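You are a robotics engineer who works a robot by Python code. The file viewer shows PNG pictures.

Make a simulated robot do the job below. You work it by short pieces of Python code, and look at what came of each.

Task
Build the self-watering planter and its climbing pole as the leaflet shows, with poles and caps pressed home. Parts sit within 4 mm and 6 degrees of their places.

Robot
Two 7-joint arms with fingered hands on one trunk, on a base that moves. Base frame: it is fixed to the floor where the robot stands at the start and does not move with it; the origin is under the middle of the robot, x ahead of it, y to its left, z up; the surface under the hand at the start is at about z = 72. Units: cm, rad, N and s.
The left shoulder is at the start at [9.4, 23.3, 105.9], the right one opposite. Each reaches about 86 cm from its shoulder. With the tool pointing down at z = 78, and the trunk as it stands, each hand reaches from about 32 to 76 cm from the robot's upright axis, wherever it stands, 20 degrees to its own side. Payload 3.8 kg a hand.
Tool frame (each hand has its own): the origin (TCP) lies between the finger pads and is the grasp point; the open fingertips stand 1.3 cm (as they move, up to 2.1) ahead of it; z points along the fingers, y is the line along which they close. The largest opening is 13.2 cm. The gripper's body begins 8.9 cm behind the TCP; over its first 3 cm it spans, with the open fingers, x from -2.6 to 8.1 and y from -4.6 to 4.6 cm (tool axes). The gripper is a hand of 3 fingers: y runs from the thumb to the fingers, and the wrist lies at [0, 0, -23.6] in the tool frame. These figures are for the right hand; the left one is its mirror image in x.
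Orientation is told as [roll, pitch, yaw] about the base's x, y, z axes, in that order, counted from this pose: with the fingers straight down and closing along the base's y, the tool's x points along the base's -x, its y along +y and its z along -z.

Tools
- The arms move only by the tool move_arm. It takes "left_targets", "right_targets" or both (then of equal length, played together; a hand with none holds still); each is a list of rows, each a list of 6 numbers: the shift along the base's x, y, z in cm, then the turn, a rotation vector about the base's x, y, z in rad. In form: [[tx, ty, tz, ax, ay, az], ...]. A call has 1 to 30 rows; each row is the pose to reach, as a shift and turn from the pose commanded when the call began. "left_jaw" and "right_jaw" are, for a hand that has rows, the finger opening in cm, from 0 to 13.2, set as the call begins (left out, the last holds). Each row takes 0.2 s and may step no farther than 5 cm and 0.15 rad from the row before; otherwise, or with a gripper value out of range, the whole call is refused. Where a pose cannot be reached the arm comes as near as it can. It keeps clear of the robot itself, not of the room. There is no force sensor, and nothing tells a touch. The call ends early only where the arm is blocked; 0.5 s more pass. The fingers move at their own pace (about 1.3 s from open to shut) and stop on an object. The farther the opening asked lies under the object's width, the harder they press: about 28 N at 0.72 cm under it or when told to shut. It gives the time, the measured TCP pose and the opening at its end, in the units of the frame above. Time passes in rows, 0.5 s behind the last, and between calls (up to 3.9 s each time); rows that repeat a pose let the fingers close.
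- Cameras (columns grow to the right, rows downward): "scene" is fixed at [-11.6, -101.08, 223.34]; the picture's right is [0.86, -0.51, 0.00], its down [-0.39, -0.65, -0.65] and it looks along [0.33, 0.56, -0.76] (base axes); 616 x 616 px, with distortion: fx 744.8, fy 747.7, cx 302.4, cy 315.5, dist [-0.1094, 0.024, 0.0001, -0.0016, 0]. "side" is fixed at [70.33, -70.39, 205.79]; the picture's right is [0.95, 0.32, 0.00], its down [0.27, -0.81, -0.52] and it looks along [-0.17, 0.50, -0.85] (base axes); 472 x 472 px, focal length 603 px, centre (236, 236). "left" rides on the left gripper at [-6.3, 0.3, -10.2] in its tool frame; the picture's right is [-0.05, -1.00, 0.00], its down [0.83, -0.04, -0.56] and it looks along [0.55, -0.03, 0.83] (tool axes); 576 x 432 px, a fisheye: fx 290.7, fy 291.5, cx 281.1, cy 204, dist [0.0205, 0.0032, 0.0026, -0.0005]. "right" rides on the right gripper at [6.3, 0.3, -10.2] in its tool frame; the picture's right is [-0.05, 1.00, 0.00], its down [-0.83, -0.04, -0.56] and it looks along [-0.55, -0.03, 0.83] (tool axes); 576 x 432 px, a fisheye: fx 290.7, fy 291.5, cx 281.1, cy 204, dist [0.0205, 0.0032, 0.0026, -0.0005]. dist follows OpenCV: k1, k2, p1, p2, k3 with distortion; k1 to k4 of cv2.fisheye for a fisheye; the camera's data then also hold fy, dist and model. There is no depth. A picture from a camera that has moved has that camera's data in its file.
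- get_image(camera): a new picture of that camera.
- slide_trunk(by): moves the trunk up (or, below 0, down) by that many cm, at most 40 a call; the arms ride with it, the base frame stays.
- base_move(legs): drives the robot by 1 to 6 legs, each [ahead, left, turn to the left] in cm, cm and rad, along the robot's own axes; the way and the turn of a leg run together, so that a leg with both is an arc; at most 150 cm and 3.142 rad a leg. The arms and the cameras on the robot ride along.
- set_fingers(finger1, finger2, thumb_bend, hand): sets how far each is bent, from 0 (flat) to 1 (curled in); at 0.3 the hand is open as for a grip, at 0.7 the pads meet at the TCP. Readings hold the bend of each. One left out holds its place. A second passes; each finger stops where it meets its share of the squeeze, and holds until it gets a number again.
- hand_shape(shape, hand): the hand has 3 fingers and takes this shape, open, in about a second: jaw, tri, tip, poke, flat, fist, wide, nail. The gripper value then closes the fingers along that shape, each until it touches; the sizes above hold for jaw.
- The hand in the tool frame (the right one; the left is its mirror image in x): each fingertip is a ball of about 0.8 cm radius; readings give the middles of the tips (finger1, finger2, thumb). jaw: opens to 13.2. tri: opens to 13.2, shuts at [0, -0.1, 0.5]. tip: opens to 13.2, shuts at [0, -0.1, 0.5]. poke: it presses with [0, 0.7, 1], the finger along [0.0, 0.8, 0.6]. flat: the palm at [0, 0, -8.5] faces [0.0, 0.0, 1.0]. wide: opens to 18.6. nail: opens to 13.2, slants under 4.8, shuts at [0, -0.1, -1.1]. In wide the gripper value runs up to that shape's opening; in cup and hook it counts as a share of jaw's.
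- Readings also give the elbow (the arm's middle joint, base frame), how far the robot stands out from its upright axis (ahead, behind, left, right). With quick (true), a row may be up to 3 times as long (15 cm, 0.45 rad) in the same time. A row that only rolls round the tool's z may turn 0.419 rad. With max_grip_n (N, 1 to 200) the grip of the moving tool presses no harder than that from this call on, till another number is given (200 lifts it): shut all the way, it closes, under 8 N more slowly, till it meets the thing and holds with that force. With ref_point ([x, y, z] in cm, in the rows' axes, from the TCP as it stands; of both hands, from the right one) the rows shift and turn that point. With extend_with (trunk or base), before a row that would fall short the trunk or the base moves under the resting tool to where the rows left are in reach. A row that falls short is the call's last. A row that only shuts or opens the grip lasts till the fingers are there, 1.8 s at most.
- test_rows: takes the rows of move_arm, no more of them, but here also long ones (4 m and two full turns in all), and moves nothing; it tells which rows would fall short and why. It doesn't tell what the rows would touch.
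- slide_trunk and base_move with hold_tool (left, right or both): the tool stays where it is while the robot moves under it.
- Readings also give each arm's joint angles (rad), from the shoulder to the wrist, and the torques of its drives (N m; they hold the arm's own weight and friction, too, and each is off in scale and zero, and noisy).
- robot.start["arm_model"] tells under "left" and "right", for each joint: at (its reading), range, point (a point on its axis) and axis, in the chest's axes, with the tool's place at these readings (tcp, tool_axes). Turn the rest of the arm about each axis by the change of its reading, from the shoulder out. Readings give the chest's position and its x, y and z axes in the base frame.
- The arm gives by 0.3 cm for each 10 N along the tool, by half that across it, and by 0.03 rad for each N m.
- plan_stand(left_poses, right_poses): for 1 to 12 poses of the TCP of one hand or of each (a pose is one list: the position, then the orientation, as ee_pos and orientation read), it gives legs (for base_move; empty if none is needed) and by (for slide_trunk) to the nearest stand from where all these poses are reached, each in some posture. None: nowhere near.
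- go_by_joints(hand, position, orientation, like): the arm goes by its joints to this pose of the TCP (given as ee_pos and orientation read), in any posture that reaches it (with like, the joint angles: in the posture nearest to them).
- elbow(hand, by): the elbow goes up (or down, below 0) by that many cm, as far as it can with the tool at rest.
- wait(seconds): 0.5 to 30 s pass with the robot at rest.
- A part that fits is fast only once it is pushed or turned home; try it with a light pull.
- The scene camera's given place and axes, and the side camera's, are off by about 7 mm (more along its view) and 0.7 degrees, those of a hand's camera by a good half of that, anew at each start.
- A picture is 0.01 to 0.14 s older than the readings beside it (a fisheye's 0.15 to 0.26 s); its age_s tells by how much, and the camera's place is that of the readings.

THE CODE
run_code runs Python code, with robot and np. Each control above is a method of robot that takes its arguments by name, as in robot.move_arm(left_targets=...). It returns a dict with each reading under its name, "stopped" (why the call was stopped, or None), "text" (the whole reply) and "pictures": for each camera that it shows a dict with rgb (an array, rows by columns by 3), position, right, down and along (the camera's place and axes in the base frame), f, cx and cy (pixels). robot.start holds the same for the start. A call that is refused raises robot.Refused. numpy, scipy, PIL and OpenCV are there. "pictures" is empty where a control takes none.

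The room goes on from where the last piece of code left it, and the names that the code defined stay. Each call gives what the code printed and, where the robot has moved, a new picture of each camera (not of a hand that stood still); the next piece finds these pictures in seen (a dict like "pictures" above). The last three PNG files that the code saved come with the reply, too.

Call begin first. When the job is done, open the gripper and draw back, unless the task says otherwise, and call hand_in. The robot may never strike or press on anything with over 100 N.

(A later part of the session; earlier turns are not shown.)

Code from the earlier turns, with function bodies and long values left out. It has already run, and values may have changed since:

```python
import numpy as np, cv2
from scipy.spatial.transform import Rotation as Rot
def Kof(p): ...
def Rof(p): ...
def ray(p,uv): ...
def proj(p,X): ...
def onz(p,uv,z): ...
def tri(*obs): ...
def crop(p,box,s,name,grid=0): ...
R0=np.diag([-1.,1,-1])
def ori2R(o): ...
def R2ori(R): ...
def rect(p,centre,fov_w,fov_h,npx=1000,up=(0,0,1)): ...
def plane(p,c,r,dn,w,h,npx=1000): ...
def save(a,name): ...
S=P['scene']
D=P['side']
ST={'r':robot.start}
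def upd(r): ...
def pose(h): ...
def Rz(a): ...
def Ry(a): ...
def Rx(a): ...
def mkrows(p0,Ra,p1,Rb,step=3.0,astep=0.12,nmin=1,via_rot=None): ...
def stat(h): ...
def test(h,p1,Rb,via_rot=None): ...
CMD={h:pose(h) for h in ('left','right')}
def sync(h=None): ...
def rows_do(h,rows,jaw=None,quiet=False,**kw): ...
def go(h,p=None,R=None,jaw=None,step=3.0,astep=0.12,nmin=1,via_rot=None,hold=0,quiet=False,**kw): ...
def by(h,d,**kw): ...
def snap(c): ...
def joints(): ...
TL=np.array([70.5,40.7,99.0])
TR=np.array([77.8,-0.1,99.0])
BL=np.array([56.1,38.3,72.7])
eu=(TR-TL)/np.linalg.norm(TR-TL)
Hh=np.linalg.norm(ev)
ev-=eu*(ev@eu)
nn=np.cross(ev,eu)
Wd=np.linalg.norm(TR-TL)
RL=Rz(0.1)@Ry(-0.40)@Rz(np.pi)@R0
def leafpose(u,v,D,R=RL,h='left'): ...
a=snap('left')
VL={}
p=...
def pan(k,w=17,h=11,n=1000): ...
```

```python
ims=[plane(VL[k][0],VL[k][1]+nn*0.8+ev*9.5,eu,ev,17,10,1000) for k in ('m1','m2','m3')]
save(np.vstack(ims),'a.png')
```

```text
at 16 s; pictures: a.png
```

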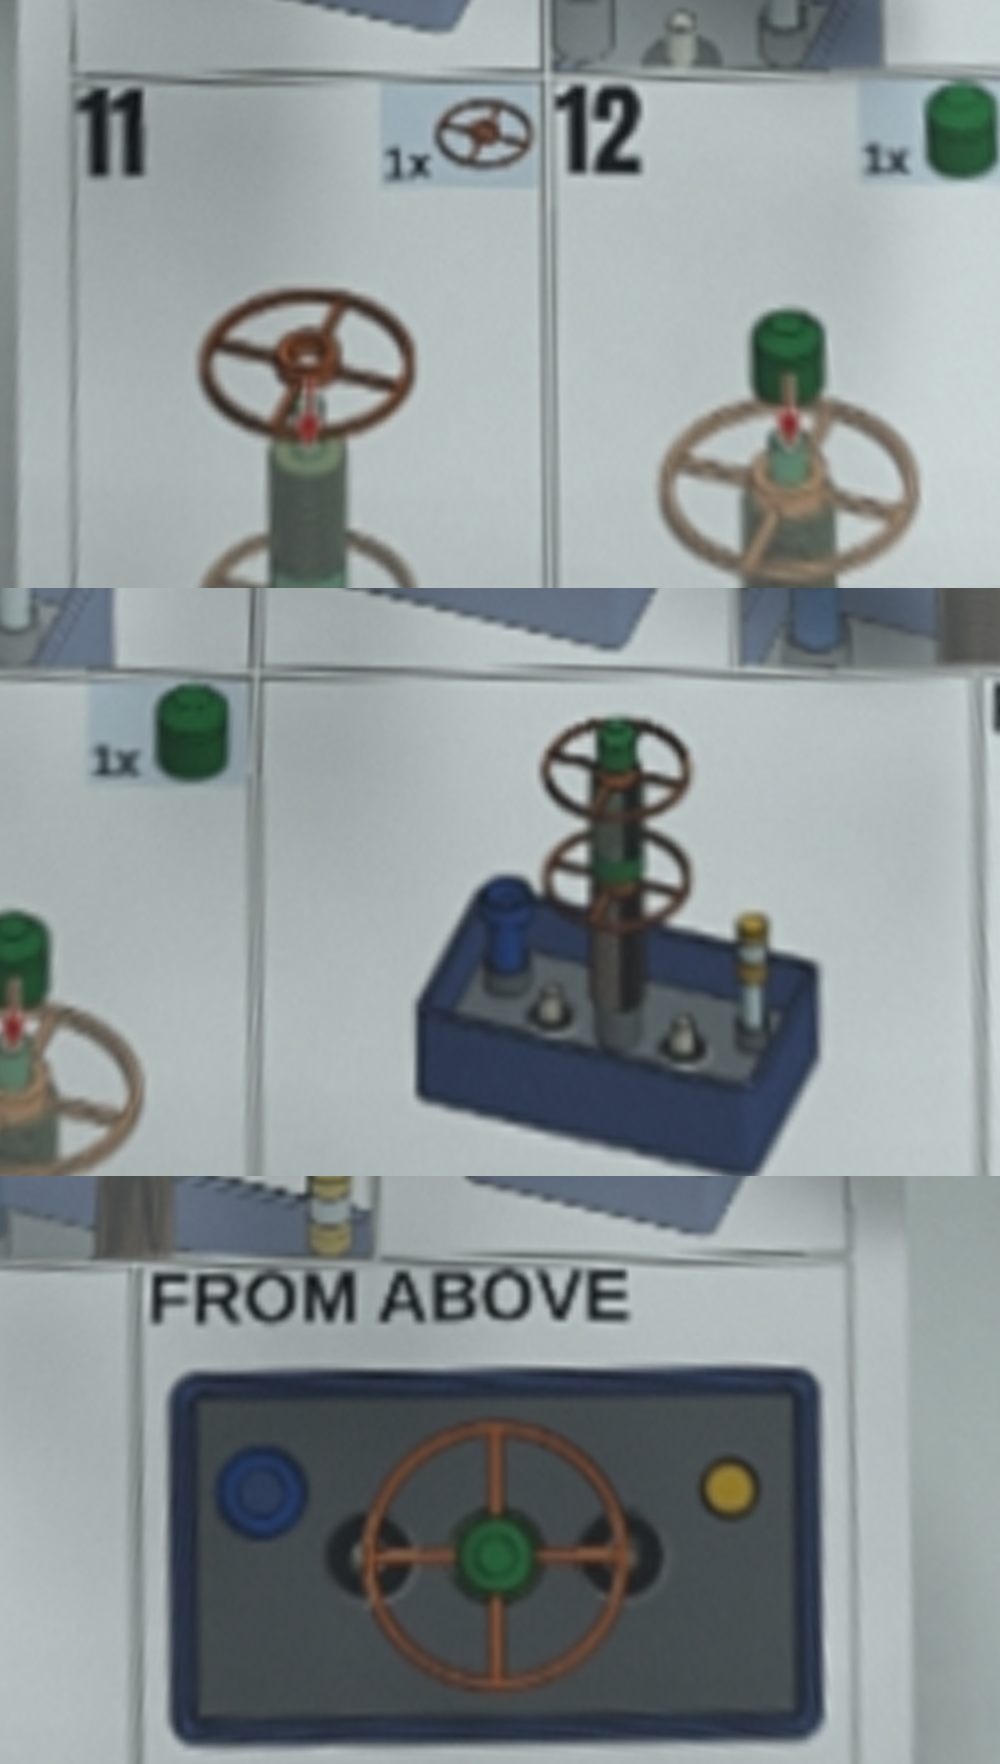

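```python
VIEWS=[]
def view(h,tag=''):
    p=snap(h); t,R=pose(h); p=dict(p); p['tcp']=t; p['R']=R; p['hand']=h; p['tag']=tag; VIEWS.append(p); return p
p,c=leafpose(Wd/2,Hh/2,28); go('left',p,RL); v=view('left','cal')
print((v['position']-v['tcp'])@v['R'], Rof(v)@v['R'])
cands=[]
for yaw,tilt,roll,Dd in [(-0.6,0.3,0,30),(-1.1,0.2,0.3,30),(-0.3,0.0,0.0,28),(0.1,0.7,0,30),(0.0,0.35,0.35,28),(0.0,0.35,-0.35,28),(0.1,0.0,0,38)]:
    Rr=Ry(-tilt)@Rx(roll)@Rz(np.pi+yaw)@R0
    p,c=leafpose(Wd/2,Hh/2,Dd,Rr); print(p,(p-TL)@nn); cands.append((p,Rr))
    p0,Ra=CMD['left']; r=robot.test_rows(left_targets=mkrows(p0,Ra,p,Rr,8,.3)); print(r['text'].split('\n')[0])
```

```text
left at [53.44 17.14 94.42] err [-0.19  0.01  0.1 ] aerr [ 0.   0.1 -0.2] gap 13.18 t 17.4
[ -6.26   0.33 -10.29] [[-0.05 -1.   -0.  ]
 [ 0.83 -0.04 -0.56]
 [ 0.55 -0.03  0.83]]
[54.26 24.28 97.31] 15.687885003150221
every row is in reach
[ 58.6   23.09 101.14] 13.993352744391514
every row is in reach
[58.11 21.19 98.89] 13.613118982537006
every row is in reach
[49.78 17.4  90.59] 17.34267853142719
every row is in reach
[54.28 14.04 94.06] 15.669737027601467
every row is in reach
[54.15 22.98 94.41] 14.570738179287018
every row is in reach
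[ 52.52  16.72 107.19] 23.140047208576217
every row is in reach
at 17 s; pictures: scene, left, side
```

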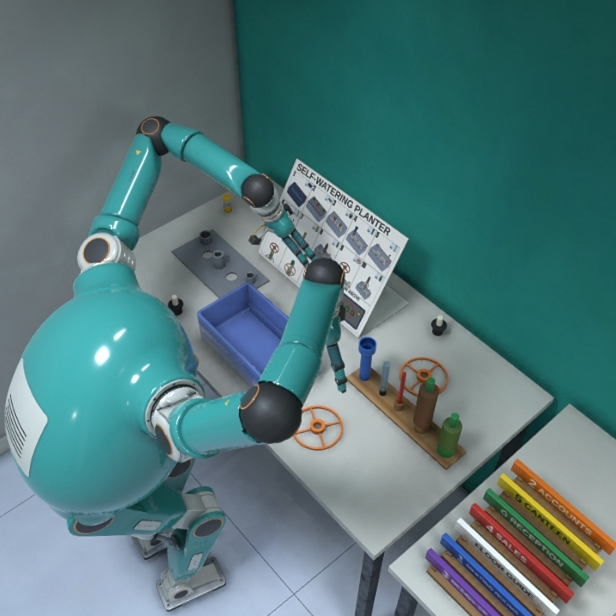

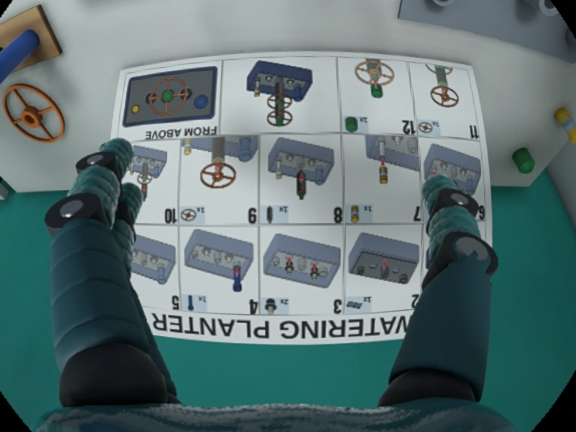

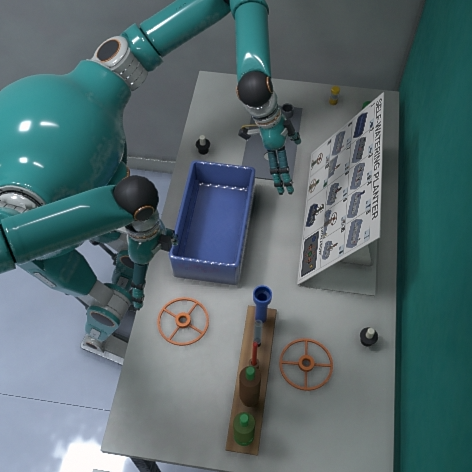

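```python
for p,Rr in cands:
    go('left',p,Rr,hold=1); v=view('left','cal')
    print('   ',np.round((v['position']-v['tcp'])@v['R'],3), np.round(Rot.from_matrix(Rof(v)@v['R']).as_rotvec()*57.3,2))
save(np.vstack([np.hstack([v['rgb'] for v in VIEWS[i:i+2]]) for i in (1,3,5)]),'a.png')
```

```text
left at [54.14 24.23 97.37] err [-0.12 -0.05  0.06] aerr [-0.1  0.2 -0.1] gap 13.18 t 19.0
    [ -6.27   0.42 -10.33] [ 25.99 -27.21  90.1 ]
left at [ 58.56  22.94 101.22] err [-0.04 -0.15  0.08] aerr [-0.  -0.  -0.1] gap 13.18 t 20.5
    [ -6.42   0.37 -10.19] [ 25.77 -27.18  90.1 ]
left at [58.   21.24 99.01] err [-0.11  0.05  0.12] aerr [ 0.1 -0.1  0.1] gap 13.18 t 22.5
    [ -6.24   0.19 -10.29] [ 25.93 -27.39  89.99]
left at [49.62 17.5  90.66] err [-0.16  0.1   0.07] aerr [-0.2 -0.  -0.2] gap 13.18 t 25.6
    [ -6.24   0.44 -10.2 ] [ 25.81 -27.33  90.1 ]
left at [54.37 14.08 94.1 ] err [0.09 0.04 0.04] aerr [-0.1  0.3  0.2] gap 13.18 t 27.1
    [ -6.34   0.19 -10.37] [ 25.96 -27.36  90.02]
left at [54.28 23.07 94.55] err [0.13 0.09 0.14] aerr [ 0.1 -0.3  0.1] gap 13.18 t 28.8
    [ -6.36   0.29 -10.19] [ 25.86 -27.27  90.05]
left at [ 52.39  16.79 107.28] err [-0.13  0.07  0.09] aerr [0.1 0.  0.1] gap 13.18 t 30.3
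    [ -6.45   0.21 -10.4 ] [ 25.98 -27.26  89.99]
at 30 s; pictures: scene, left, side, a.png
```

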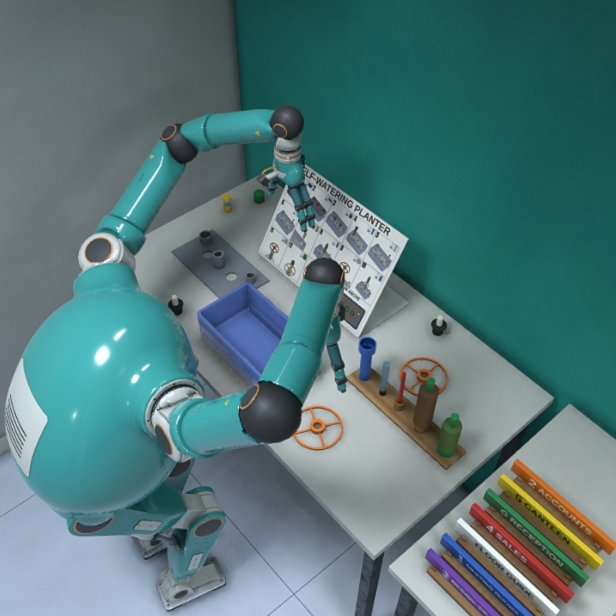

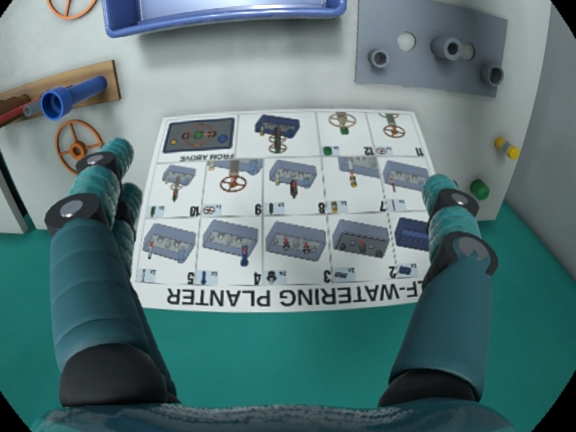

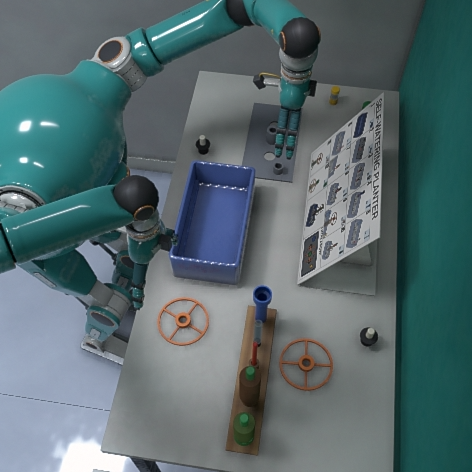

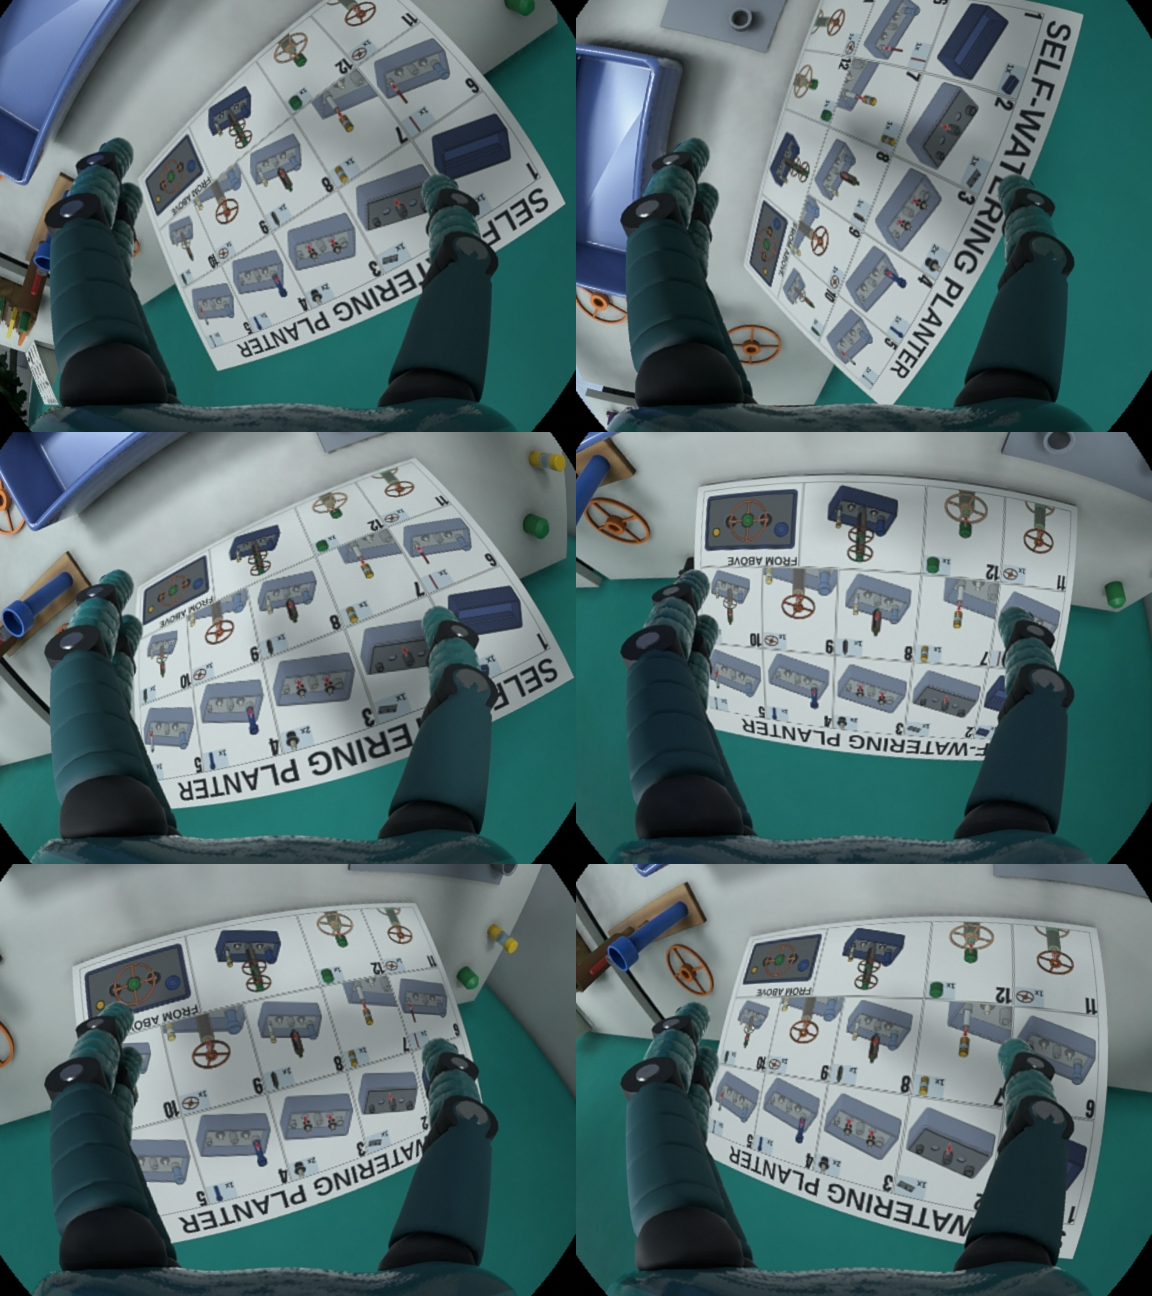

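```python
def look(h,c,D,R):
    s=-1 if h=='left' else 1
    al=R@np.array([-s*.55,-.03,.83]); cam=np.array(c,float)-al*D
    return cam-R@np.array([s*6.3,.3,-10.2])
def reach(h,p,R,via_rot=None):
    p0,Ra=CMD[h]; r=robot.test_rows(**{h+'_targets':mkrows(p0,Ra,p,R,8,.3,via_rot=via_rot)}); t=r['text'].split('\n')[0]
    if 'every row' not in t: print('NOT REACHED',np.round(p,1),t)
    return 'every row' in t
for n,a,b in [('ycap',(227,196),(335.5,89)),('gcap',(259,193),(367,104)),('sock',(218,254),(273,129))]: print(n,*tri((S,a),(D,b)))
n0=len(VIEWS)
for c,Dd,Rr in [((43,38,73),32,Ry(0.2)@Rz(np.pi)@R0),((60,52,74),30,Rz(np.pi+0.1)@R0),((43,38,73),30,Ry(0.1)@Rz(np.pi-1.3)@R0),((30,30,74),30,Rz(np.pi-2.4)@R0)]:
    p=look('left',c,Dd,Rr); print(p)
    if reach('left',p,Rr): go('left',p,Rr,hold=1); view('left','surv')
save(np.vstack([np.hstack([v['rgb'] for v in VIEWS[i:i+2]]) for i in (n0,n0+2)]),'a.png')
```

```text
ycap [56.91 59.34 78.54] [2.9  3.02]
gcap [66.79 57.81 76.84] [3.67 3.91]
sock [43.97 39.71 77.47] [3.48 3.47]
[35.18 37.34 91.28]
left at [34.95 37.33 91.56] err [-0.23 -0.01  0.28] aerr [ 0.   0.1 -0.3] gap 13.18 t 33.1
[49.91 50.38 88.7 ]
left at [50.   50.41 88.88] err [0.09 0.03 0.18] aerr [ 0.1  0.4 -0.1] gap 13.18 t 34.8
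[41.18 47.67 87.96]
left at [41.08 47.73 88.03] err [-0.1   0.06  0.07] aerr [-0.3 -0.1 -0.3] gap 13.18 t 37.6
[37.12 37.33 88.7 ]
left at [37.11 37.5  88.82] err [-0.01  0.17  0.12] aerr [ 0.2  0.1 -0. ] gap 13.18 t 40.2
at 40 s; pictures: scene, left, side, a.png
```

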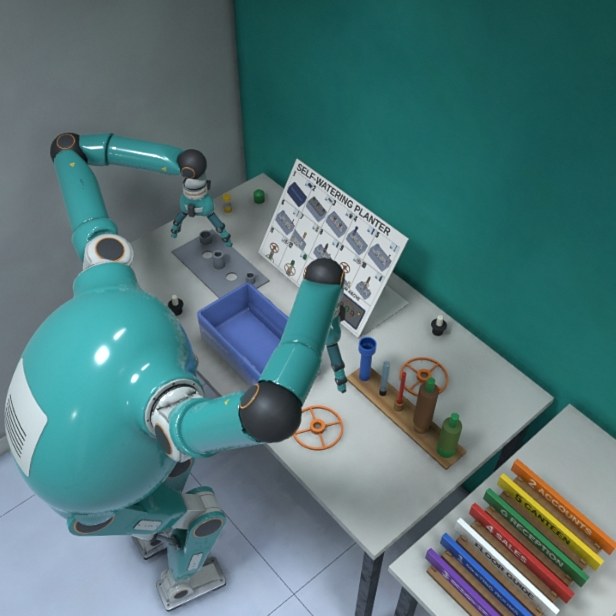

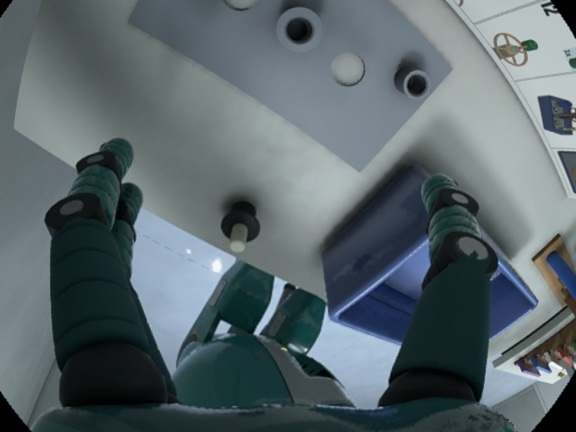

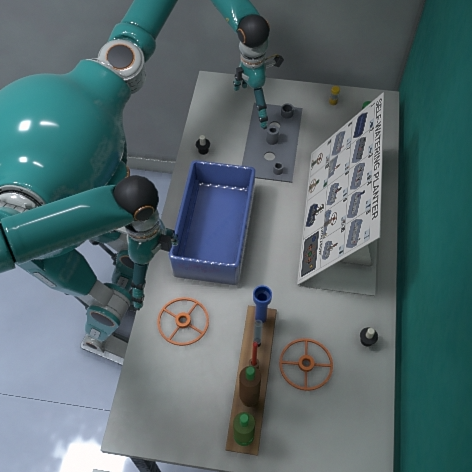

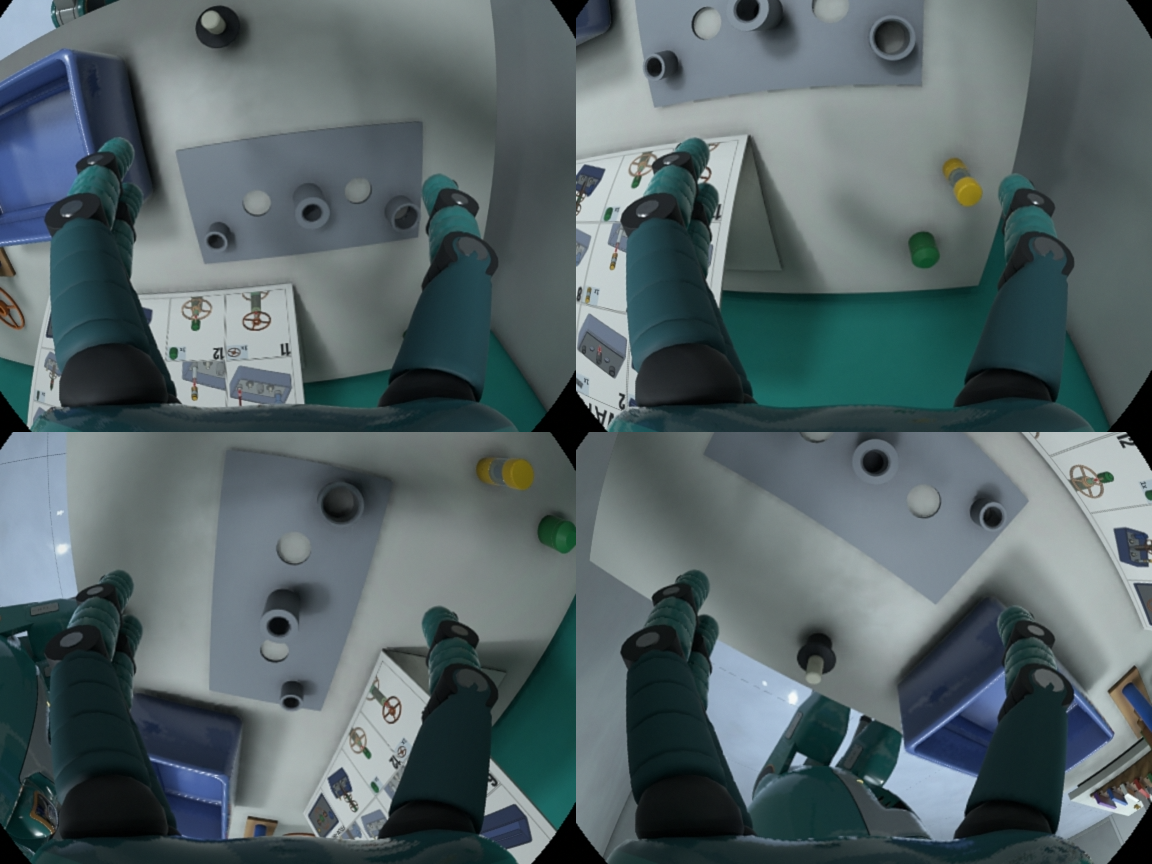

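```python
go('left',[35,44,100])
n0=len(VIEWS)
view('right','surv')
go('right',[42,-8,106],R0)
for u,yaw,tilt,roll,Dd in [(28,0.2,0.2,0,34),(25,0.2,0.4,0,28),(26,0.7,0.3,0,30),(26,1.1,0.2,-0.3,32),(28,0.1,0.0,0.0,30),(25,0.1,0.65,0,32),(25,0.2,0.35,0.35,30),(26,-0.3,0.35,-0.2,30)]:
    Rr=Ry(-tilt)@Rx(roll)@Rz(yaw)@R0
    p=look('right',TL+eu*u+ev*Hh/2,Dd,Rr); print(p,(p-TL)@nn)
    if reach('right',p,Rr): go('right',p,Rr,hold=1); view('right','cal')
print(len(VIEWS)-n0); joints()
```

```text
left at [ 34.91  44.05 100.28] err [-0.09  0.05  0.28] aerr [ 0.1  0.  -0. ] gap 13.18 t 41.8
t: 43.2
left_ee_pos: [34.91, 44.02, 100.23]
left_orientation: [0.005, -0.001, 0.741]
left_finger_gap: 13.18
left_shape: jaw
left_bend: [0.3, 0.3, 0.3]
left_fingertips: [[-1.26, 7.4, 0.45], [1.18, 7.44, 0.5], [0.04, -7.54, 0.39]]
left_joint angles: [2.065, 2.133, -1.169, 2.039, -1.131, 1.827, -0.368]
left_joint torques: [4.17, 1.21, 5.93, -2.08, 0.04, 0.05, 0.08]
left_elbow: [8.22, 54.32, 114.84]
right_ee_pos: [40.38, -13.8, 105.06]
right_orientation: [0.001, -0.002, -0.003]
right_finger_gap: 13.21
right_shape: jaw
right_bend: [0.3, 0.3, 0.3]
right_fingertips: [[1.19, 7.4, 0.49], [-1.26, 7.48, 
right at [ 40.38 -13.8  105.06] err [0. 0. 0.] aerr [0. 0. 0.] gap 13.21 t 43.2
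[ 52.62  10.09 101.07] 21.10873883063885
NOT REACHED [ 52.6  10.1 101.1] right hand would fall short: row 1, 2, 3, 4 (row 1: joint 2 at its end (1 is at the shoulder); short by 6.7 cm and 0.07 rad; another posture of the arm reaches the last pose; with extend_with the robot looks for a place from which the rows are in reach)
[54.33 13.53 94.35] 15.845361436252267
NOT REACHED [54.3 13.5 94.3] right hand would fall short: row 1, 2, 3, 4, 5 (row 1: joint 2 at its end (1 is at the shoulder); short by 6.4 cm and 0.087 rad; another posture of the arm reaches the last pose; with extend_with the robot looks for a place from which the rows are in reach)
[55.73  7.71 97.47] 17.053295806457417
NOT REACHED [55.7  7.7 97.5] right hand would fall short: row 1, 2, 3, 4 (row 1: joint 2 at its end (1 is at the shoulder); short by 6.7 cm and 0.175 rad; another posture of the arm reaches the last pose; with extend_with the robot looks for a place from which the rows are in reach)
[ 58.62   9.32 102.86] 16.93491584125779
NOT REACHED [ 58.6   9.3 102.9] right hand would fall short: row 1, 2, 3, 4 (row 1: joint 2 at its end (1 is at the shoulder); short by 7.3 cm and 0.279 rad; the last pose is in reach with the trunk moved by 5.0 cm; with extend_with the robot looks for a place from which the rows are in reach)
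[ 58.04  11.43 100.55] 15.985147507199526
NOT REACHED [ 58.   11.4 100.6] right hand would fall short: row 1, 2, 3, 4 (row 1: joint 2 at its end (1 is at the shoulder); short by 7.7 cm and 0.035 rad; another posture of the arm reaches the last pose; with extend_with the robot looks for a place from which the rows are in reach)
[48.81 14.33 92.03] 19.341625603396697
NOT REACHED [48.8 14.3 92. ] right hand would fall short: row 1, 2, 3, 4, 5 (row 1: joint 2 at its end (1 is at the shoulder); short by 6.2 cm and 0.122 rad; another posture of the arm reaches the last pose; with extend_with the robot looks for a place from which the rows are in reach)
[53.65  8.41 94.89] 17.479341014489837
NOT REACHED [53.6  8.4 94.9] right hand would fall short: row 1, 2, 3, 4 (row 1: joint 2 at its end (1 is at the shoulder); short by 6.7 cm and 0.14 rad; another posture of the arm reaches the last pose; with extend_with the robot looks for a place from which the rows are in reach)
[54.21 20.26 95.43] 15.435948202125438
NOT REACHED [54.2 20.3 95.4] right hand would fall short: row 1, 2, 3, 4, 5 (row 1: joint 2 at its end (1 is at the shoulder); short by 7.5 cm and 0.105 rad; another posture of the arm reaches the last pose; with extend_with the robot looks for a place from which the rows are in reach)
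1
left [2.065, 2.133, -1.169, 2.039, -1.131, 1.827, -0.368] elb [8.22, 54.32, 114.84]
right [-0.478, 2.56, 1.621, 1.794, -0.949, 1.723, 2.779] elb [27.31, -40.16, 122.6]
at 43 s; pictures: scene, right, left, side
```

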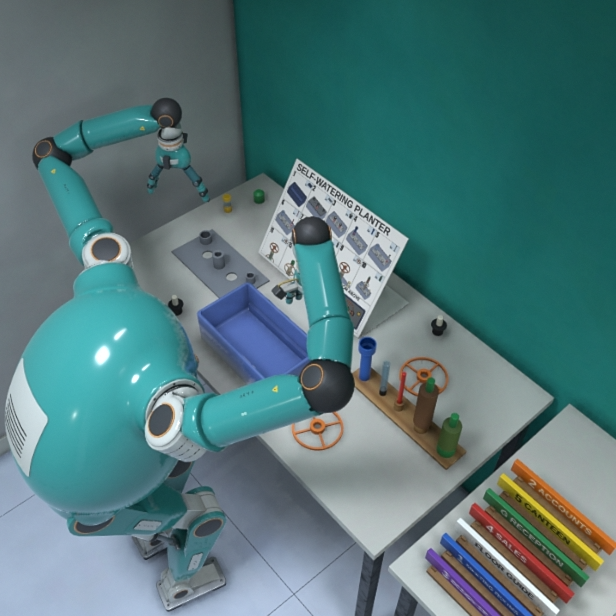

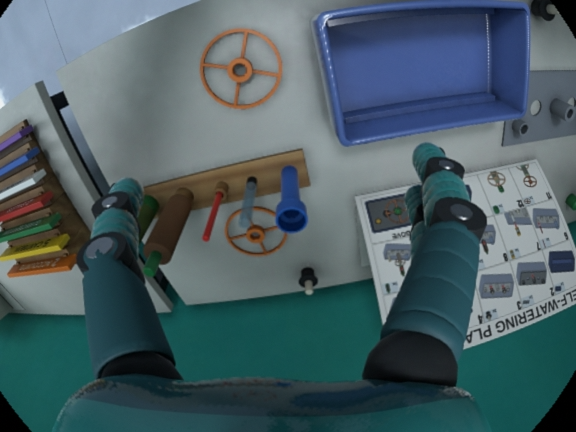

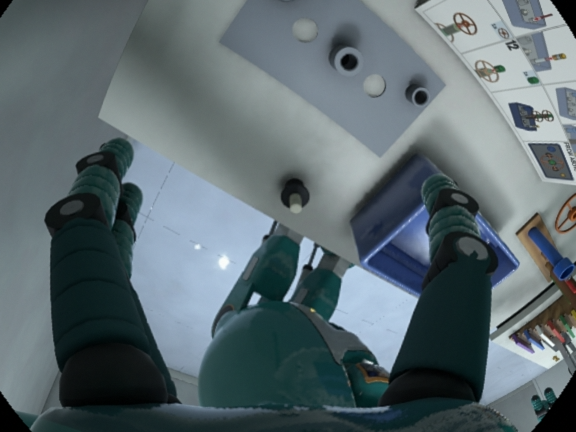

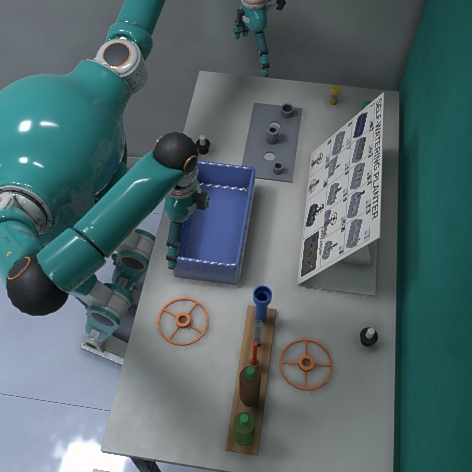

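```python
lib4 = r'''
from scipy.optimize import least_squares
AM=robot.start['arm_model']
def chest():
    r=ST['r']; return np.array(r['chest position'],float),np.array(r['chest axes'],float).T
def fk(h,q,ch=None,allp=False):
    m=AM[h]; Rr=np.eye(3); t=np.zeros(3); pts=[]
    for i in range(7):
        a=np.array(m['axis'][i]); a=a/np.linalg.norm(a); p=np.array(m['point'][i]); pts.append(Rr@p+t)
        Ri=Rot.from_rotvec(a*(q[i]-m['at'][i])).as_matrix()
        t=t+Rr@(p-Ri@p); Rr=Rr@Ri
    cp,cR=ch or chest()
    P=cR@(Rr@np.array(m['tcp'])+t)+cp; R=cR@Rr@np.array(m['tool_axes']).T
    if allp: return P,R,np.array(pts)@cR.T+cp
    return P,R
def ik(h,p,R,q0,w=0.01,ch=None):
    rg=np.array(AM[h]['range']); q0=np.clip(q0,rg[:,0]+1e-3,rg[:,1]-1e-3)
    def f(q):
        P,Rr=fk(h,q,ch); return np.r_[P-p,20*Rot.from_matrix(Rr@R.T).as_rotvec(),w*(q-q0)]
    s=least_squares(f,q0,bounds=(rg[:,0],rg[:,1])); return s.x,np.linalg.norm(s.fun[:6])
def margin(h,q):
    rg=np.array(AM[h]['range']); return np.minimum(q-rg[:,0],rg[:,1]-q)
'''
open('lib4.py','w').write(lib4); exec(lib4)
for h in ('left','right'):
    P_,R_,pts=fk(h,ST['r'][h+'_joint angles'],allp=True); print(P_,pose(h)[0],np.round(Rot.from_matrix(R_@pose(h)[1].T).as_rotvec(),3),pts[3])
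rng=np.random.default_rng(0); rg=np.array(AM['right']['range'])
sols=[]
for i in range(60):
    q,e=ik('right',np.array([45,-5,102.]),Rz(0.2)@R0,rng.uniform(rg[:,0],rg[:,1]))
    if e<0.05: sols.append(q)
for q in sorted(sols,key=lambda q:(q[5]>0,q[0])): print(q,fk('right',q,allp=True)[2][3],round(margin('right',q).min(),2))
```

```text
[ 34.92  44.18 100.23] [ 34.91  44.02 100.23] [ 0. -0.  0.] [  8.25  54.37 115.19]
[ 40.21 -13.83 105.13] [ 40.38 -13.8  105.06] [-0.  0. -0.] [ 27.42 -40.16 122.53]
[ 2.14  0.81 -0.88  1.73  1.83 -2.01 -0.28] [ 40.   -31.33 112.38] 0.0
[ 2.14  0.81 -0.88  1.73  1.83 -2.01 -0.28] [ 40.   -31.33 112.38] 0.0
[ 2.14  0.81 -0.88  1.73  1.83 -2.01 -0.28] [ 40.   -31.33 112.38] 0.0
[ 2.14  0.81 -0.88  1.73  1.83 -2.01 -0.28] [ 40.   -31.33 112.38] 0.0
[ 2.19  0.85 -0.96  1.73  1.87 -1.95 -0.3 ] [ 39.48 -31.94 113.88] 0.06
[ 2.72  0.96 -1.73  1.74  2.22 -1.48 -0.54] [ 32.96 -32.36 126.46] 0.24
[ 2.14  0.81 -0.88  1.73 -1.31  2.01  2.86] [ 40.   -31.34 112.37] 0.0
[ 2.14  0.81 -0.88  1.73 -1.31  2.01  2.86] [ 40.   -31.34 112.37] 0.0
[ 2.14  0.81 -0.88  1.73 -1.31  2.01  2.86] [ 40.   -31.34 112.37] 0.0
[ 2.14  0.81 -0.88  1.73 -1.31  2.01  2.86] [ 40.   -31.34 112.37] 0.0
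[ 2.47  0.95 -1.37  1.74 -1.09  1.68  2.73] [ 36.25 -33.23 121.04] 0.27
[ 2.51  0.96 -1.42  1.74 -1.07  1.65  2.71] [ 35.8  -33.21 121.87] 0.29
[ 2.73  0.96 -1.73  1.74 -0.92  1.48  2.6 ] [ 32.91 -32.34 126.53] 0.24
[ 2.97  0.88 -2.08  1.74 -0.72  1.31  2.44] [ 29.18 -29.75 131.26] 0.0
[ 2.97  0.88 -2.08  1.74 -0.72  1.31  2.44] [ 29.18 -29.75 131.27] 0.0
at 43 s; pictures: none, as the robot has not moved
```

```python
pt=np.array([40,-15,106.]); Rt=Rz(0.2)@R0
q,e=ik('right',pt,Rt,np.array([2.4,1.2,-1.3,1.9,-1.07,1.7,2.6])); print(q,e)
try:
    r=upd(robot.go_by_joints(hand='right',position=list(pt),orientation=[0,0,0.2],like=[float(x) for x in q])); print(r['text']); sync('right')
except robot.Refused as ex: print('refused',ex)
```

```text
[ 2.49  1.28 -1.27  1.96 -0.97  1.8   2.7 ] 9.614809899574367e-07
t: 49.5
left_ee_pos: [34.92, 44.18, 100.25]
left_orientation: [0.003, -0.001, 0.741]
left_finger_gap: 13.18
left_shape: jaw
left_bend: [0.3, 0.3, 0.3]
left_fingertips: [[-1.26, 7.4, 0.45], [1.18, 7.44, 0.5], [0.04, -7.54, 0.39]]
left_joint angles: [2.065, 2.133, -1.171, 2.039, -1.131, 1.826, -0.368]
left_joint torques: [3.74, 1.18, 5.9, -1.67, 0.04, -0.04, -0.01]
left_elbow: [8.16, 54.21, 115.29]
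right_ee_pos: [40.02, -15.0, 106.06]
right_orientation: [-0.001, -0.002, 0.202]
right_finger_gap: 13.21
right_shape: jaw
right_bend: [0.3, 0.3, 0.3]
right_fingertips: [[1.19, 7.4, 0.49], [-1.26, 7.48, 0.51], [-0.05, -7.52, 0.46]]
right_joint angles: [2.452, 1.264, -1.218, 1.96, -0.983, 1.822, 2.714]
right_joint torques: [10.5, 1.02, 5.03, -2.17, 0.19, -0.01, 0.04]
right_elbow: [31.23, -42.04, 120.75]
trunk travel left (down, up): [-35.1, 13.1]
robot x, y, heading: [-0.24, -0.24, -0.003]
stands out: [44.4, 28.0, 61.7, 48.6]
chest position: [4.62, 0.07, 105.04]
chest axes: [[0.8744, 0.0, -0.4852], [0.0, 1.0, -0.0001], [0.4852, 0.0, 0.8744]]
at 50 s; pictures: scene, right, side
```

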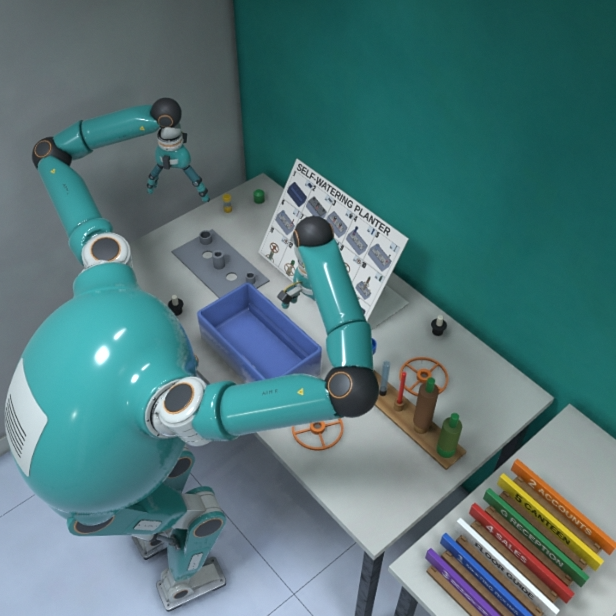

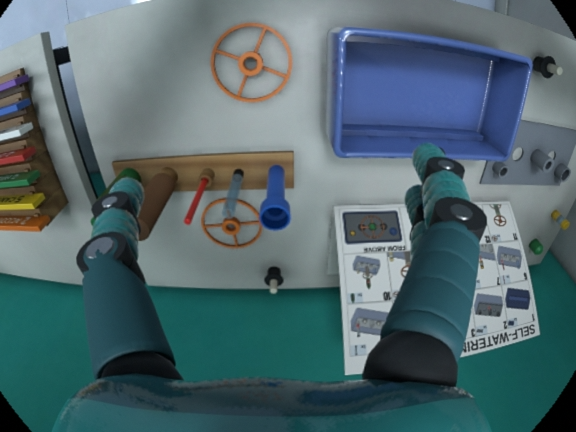

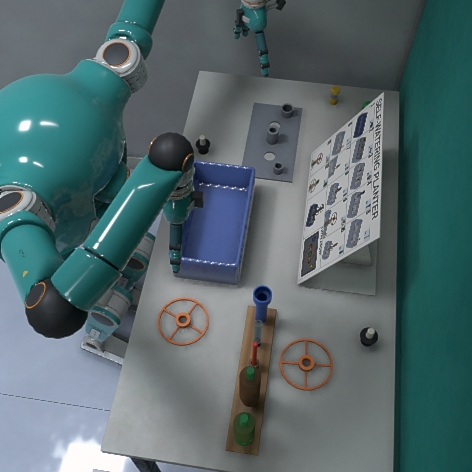

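```python
n0=len(VIEWS); view('right','surv')
for u,yaw,tilt,roll,Dd in [(28,0.3,0.2,0,36),(25,0.3,0.4,0,29),(26,0.7,0.3,0,30),(26,1.2,0.2,-0.3,32),(28,0.3,0.0,0.0,31),(25,0.3,0.65,0,33),(25,0.3,0.35,0.35,30),(28,0.3,0.35,-0.3,30)]:
    Rr=Ry(-tilt)@Rx(roll)@Rz(yaw)@R0
    p=look('right',TL+eu*u+ev*Hh/2,Dd,Rr)
    if reach('right',p,Rr): go('right',p,Rr,hold=1); view('right','cal')
print(len(VIEWS)-n0); joints()
```

```text
right at [ 51.35   8.57 102.34] err [-0.12 -0.04 -0.19] aerr [-0.  -0.  -0.3] gap 13.21 t 51.9
right at [53.63 12.76 94.88] err [-0.04  0.26 -0.09] aerr [-0.1 -0.1  0.2] gap 13.21 t 53.2
right at [55.51  7.67 97.42] err [-0.22 -0.04 -0.05] aerr [ 0.4  0.2 -0.1] gap 13.21 t 54.5
NOT REACHED [ 59.6   8.8 103.2] right hand would fall short: row 3 (row 3: the arm is stretched; short by 0.5 cm and 0.035 rad; no clear posture reaches the last pose from here; it does with the base 10.0 cm ahead and 0.0 to the left; it does with the tool turned by [0.087, -0.227, 0.087] rad about the base axes; with extend_with the robot looks for a place from which the rows are in reach)
right at [ 57.67   9.37 101.36] err [-0.12  0.09 -0.02] aerr [-0.1  0.2 -0. ] gap 13.21 t 56.2
right at [48.01 11.98 92.49] err [-0.13  0.02 -0.07] aerr [ 0.1  0.1 -0.3] gap 13.22 t 58.2
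right at [53.8   7.36 94.55] err [-0.15 -0.11 -0.08] aerr [ 0.   0.  -0.2] gap 13.22 t 59.6
right at [53.84 13.73 96.34] err [-0.02 -0.13  0.02] aerr [ 0.1  0.3 -0.2] gap 13.22 t 61.5
8
left [2.073, 2.135, -1.196, 2.042, -1.136, 1.815, -0.372] elb [8.26, 54.46, 115.25]
right [2.403, 0.089, -1.309, 0.885, -1.759, 1.871, 2.569] elb [36.24, -7.01, 113.77]
at 61 s; pictures: scene, right, side
```

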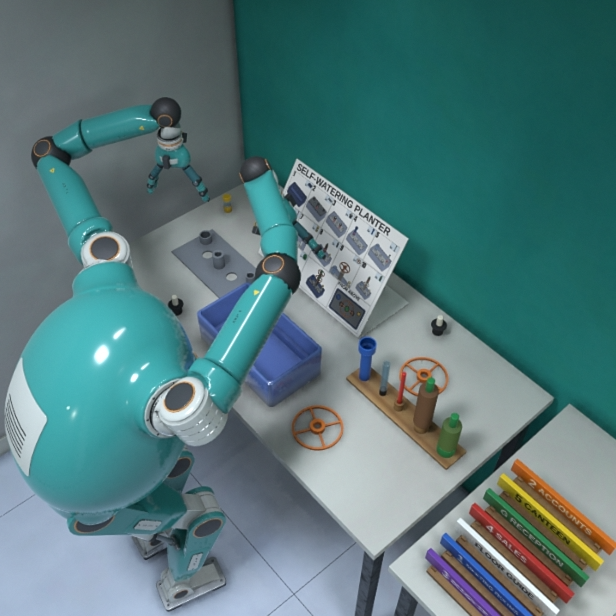

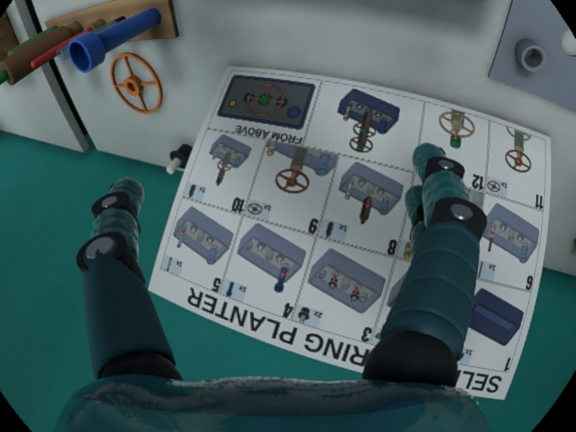

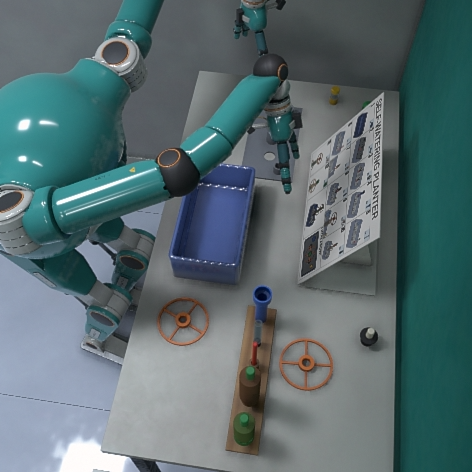

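```python
n0=len(VIEWS)
for p,Rr in [((46,2,104),Rz(1.3)@R0),((32,5,98),Ry(0.2)@Rz(0.3)@R0),((36,-20,100),Ry(0.1)@Rz(0.2)@R0),((46,-28,99),Ry(-0.2)@Rz(0.15)@R0),((58,-22,103),Rz(0.2)@R0),((54,-38,103),Rz(1.3)@R0)]:
    if reach('right',p,Rr): go('right',p,Rr,hold=1); view('right','surv')
print(len(VIEWS)-n0); joints()
save(np.vstack([np.hstack([v['rgb'] for v in VIEWS[i:i+2]]) for i in (n0,n0+2,n0+4)]),'a.png')
```

```text
right at [ 46.11   2.07 104.01] err [0.11 0.07 0.01] aerr [-0.1  0.1 -0.2] gap 13.22 t 64.1
right at [32.06  5.05 97.93] err [ 0.06  0.05 -0.07] aerr [ 0.1 -0.2 -0.2] gap 13.22 t 66.5
right at [ 36.08 -19.89  99.92] err [ 0.08  0.11 -0.08] aerr [-0.2  0.1 -0.2] gap 13.22 t 69.0
right at [ 46.06 -28.07  99.  ] err [ 0.06 -0.07  0.  ] aerr [-0.   0.  -0.1] gap 13.22 t 70.6
right at [ 57.89 -22.09 102.98] err [-0.11 -0.09 -0.02] aerr [ 0.1  0.1 -0.3] gap 13.22 t 72.1
right at [ 54.08 -38.05 102.85] err [ 0.08 -0.05 -0.15] aerr [-0.2  0.1 -0.1] gap 13.22 t 74.6
6
left [2.059, 2.135, -1.166, 2.035, -1.127, 1.824, -0.372] elb [8.29, 54.13, 114.76]
right [2.251, 1.482, -1.321, 1.391, -1.316, 1.904, 0.731] elb [27.92, -47.93, 116.4]
at 75 s; pictures: scene, right, side, a.png
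```

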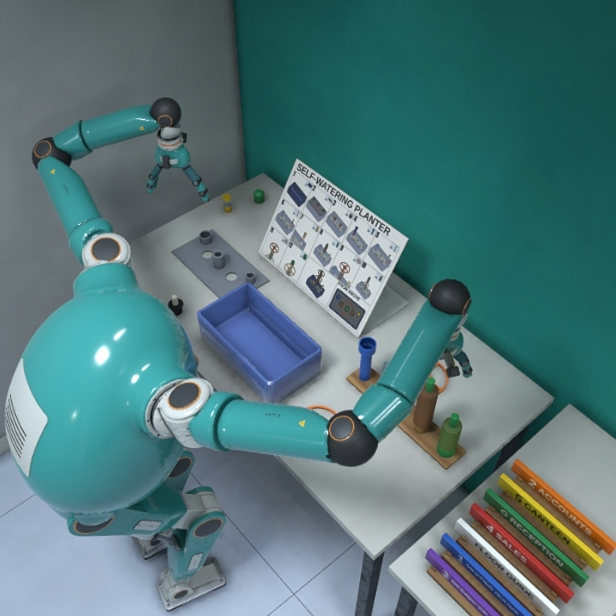

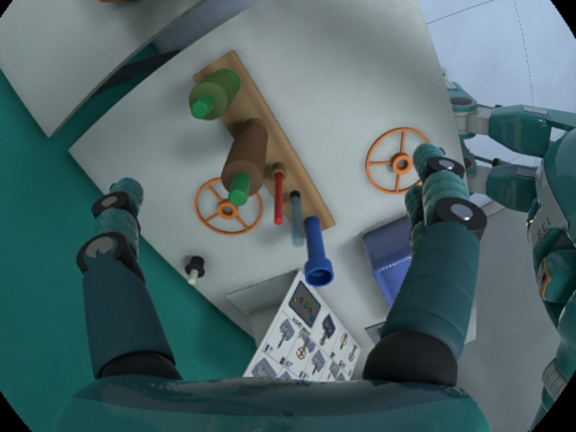

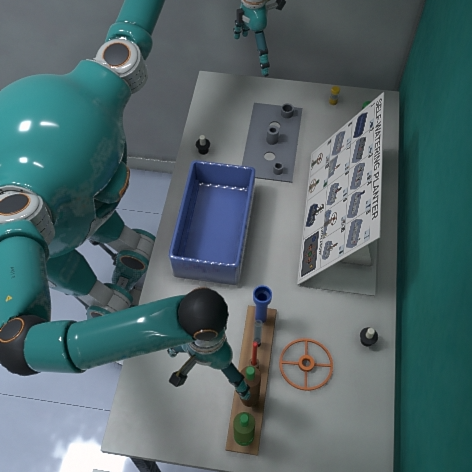

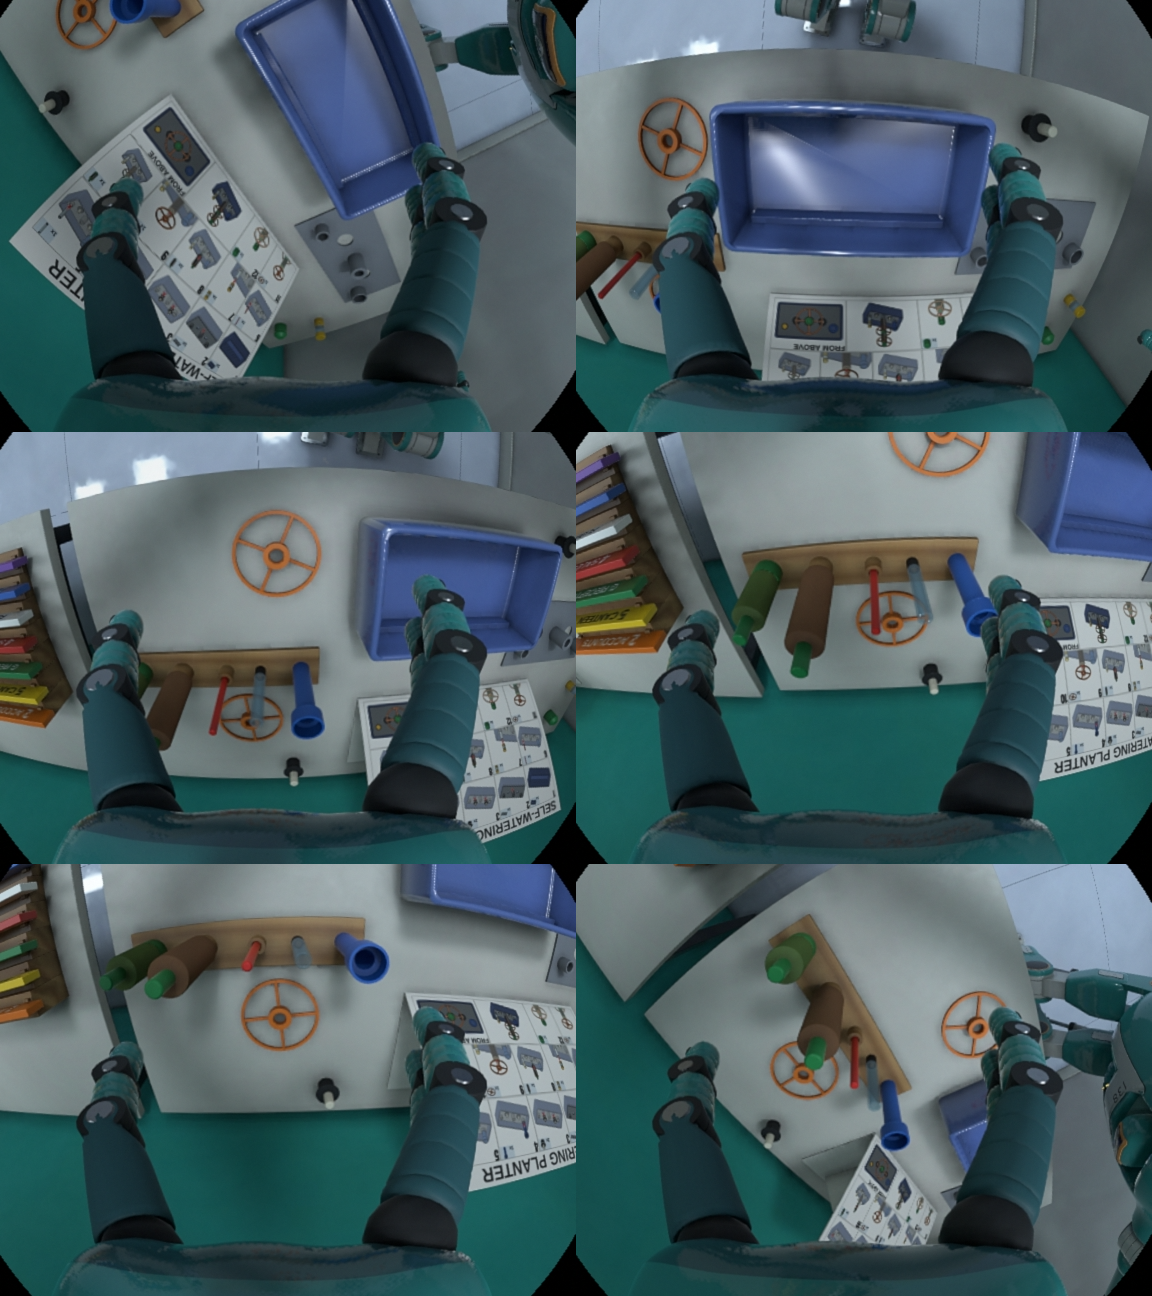

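```python
import pickle; pickle.dump(VIEWS,open('views.pkl','wb'))
S2=snap('scene'); D2=snap('side'); S2['hand']='scene'; D2['hand']='side'
for k in VL: VL[k][0]['hand']='left'
ALL=[v for v in VIEWS]+[VL[k][0] for k in VL]+[S2,D2]
PW,PH,SC=50,38,14
c0=TL+eu*(Wd/2-0.5)+ev*Hh/2+nn*0.8
def rectg(v): return cv2.cvtColor(plane(v,c0,eu,ev,PW,PH,PW*SC),cv2.COLOR_RGB2GRAY)
def px2X(q): q=np.array(q,float).reshape(-1,2); return c0+np.outer((q[:,0]+.5)/SC-PW/2,eu)+np.outer((q[:,1]+.5)/SC-PH/2,ev)
ref=rectg(VIEWS[3]); sift=cv2.SIFT_create(); k0,d0=sift.detectAndCompute(ref,None)
Hs={}
for i,v in enumerate(ALL):
    g=rectg(v); k1,d1=sift.detectAndCompute(g,None)
    if d1 is None or len(k1)<10: continue
    m=[a for a,b in cv2.BFMatcher().knnMatch(d0,d1,k=2) if a.distance<0.8*b.distance and np.hypot(*(np.array(k0[a.queryIdx].pt)-k1[a.trainIdx].pt))<4*SC]
    if len(m)<12: continue
    H,inl=cv2.findHomography(np.float32([k0[a.queryIdx].pt for a in m]),np.float32([k1[a.trainIdx].pt for a in m]),cv2.RANSAC,2.0)
    if H is not None and inl.sum()>=12: Hs[i]=(H,g); print(i,v['hand'],int(inl.sum()),end=' | ')
st=np.array([cv2.warpPerspective(g,H,(PW*SC,PH*SC),flags=cv2.INTER_CUBIC|cv2.WARP_INVERSE_MAP) for i,(H,g) in Hs.items() if ALL[i]['hand'] in('left','right') and ALL[i].get('tag','cal')=='cal']).astype(np.float32)
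mos=np.percentile(st,65,axis=0).astype(np.uint8); save(mos,'a.png')
```

```text
0 left 413 | 1 left 473 | 2 left 469 | 3 left 1763 | 4 left 373 | 5 left 435 | 6 left 442 | 7 left 364 | 8 left 131 | 9 left 51 | 10 left 64 | 11 left 36 | 12 right 161 | 13 right 57 | 14 right 279 | 15 right 363 | 16 right 315 | 17 right 312 | 18 right 299 | 19 right 341 | 20 right 425 | 21 right 166 | 22 right 63 | 23 right 89 | 24 right 166 | 25 right 174 | 26 right 33 | 27 left 329 | 28 left 365 | 29 left 267 | 30 left 245 | 31 left 325 | 32 left 269 | 33 scene 175 | 34 side 94 |
at 75 s; pictures: a.png
```

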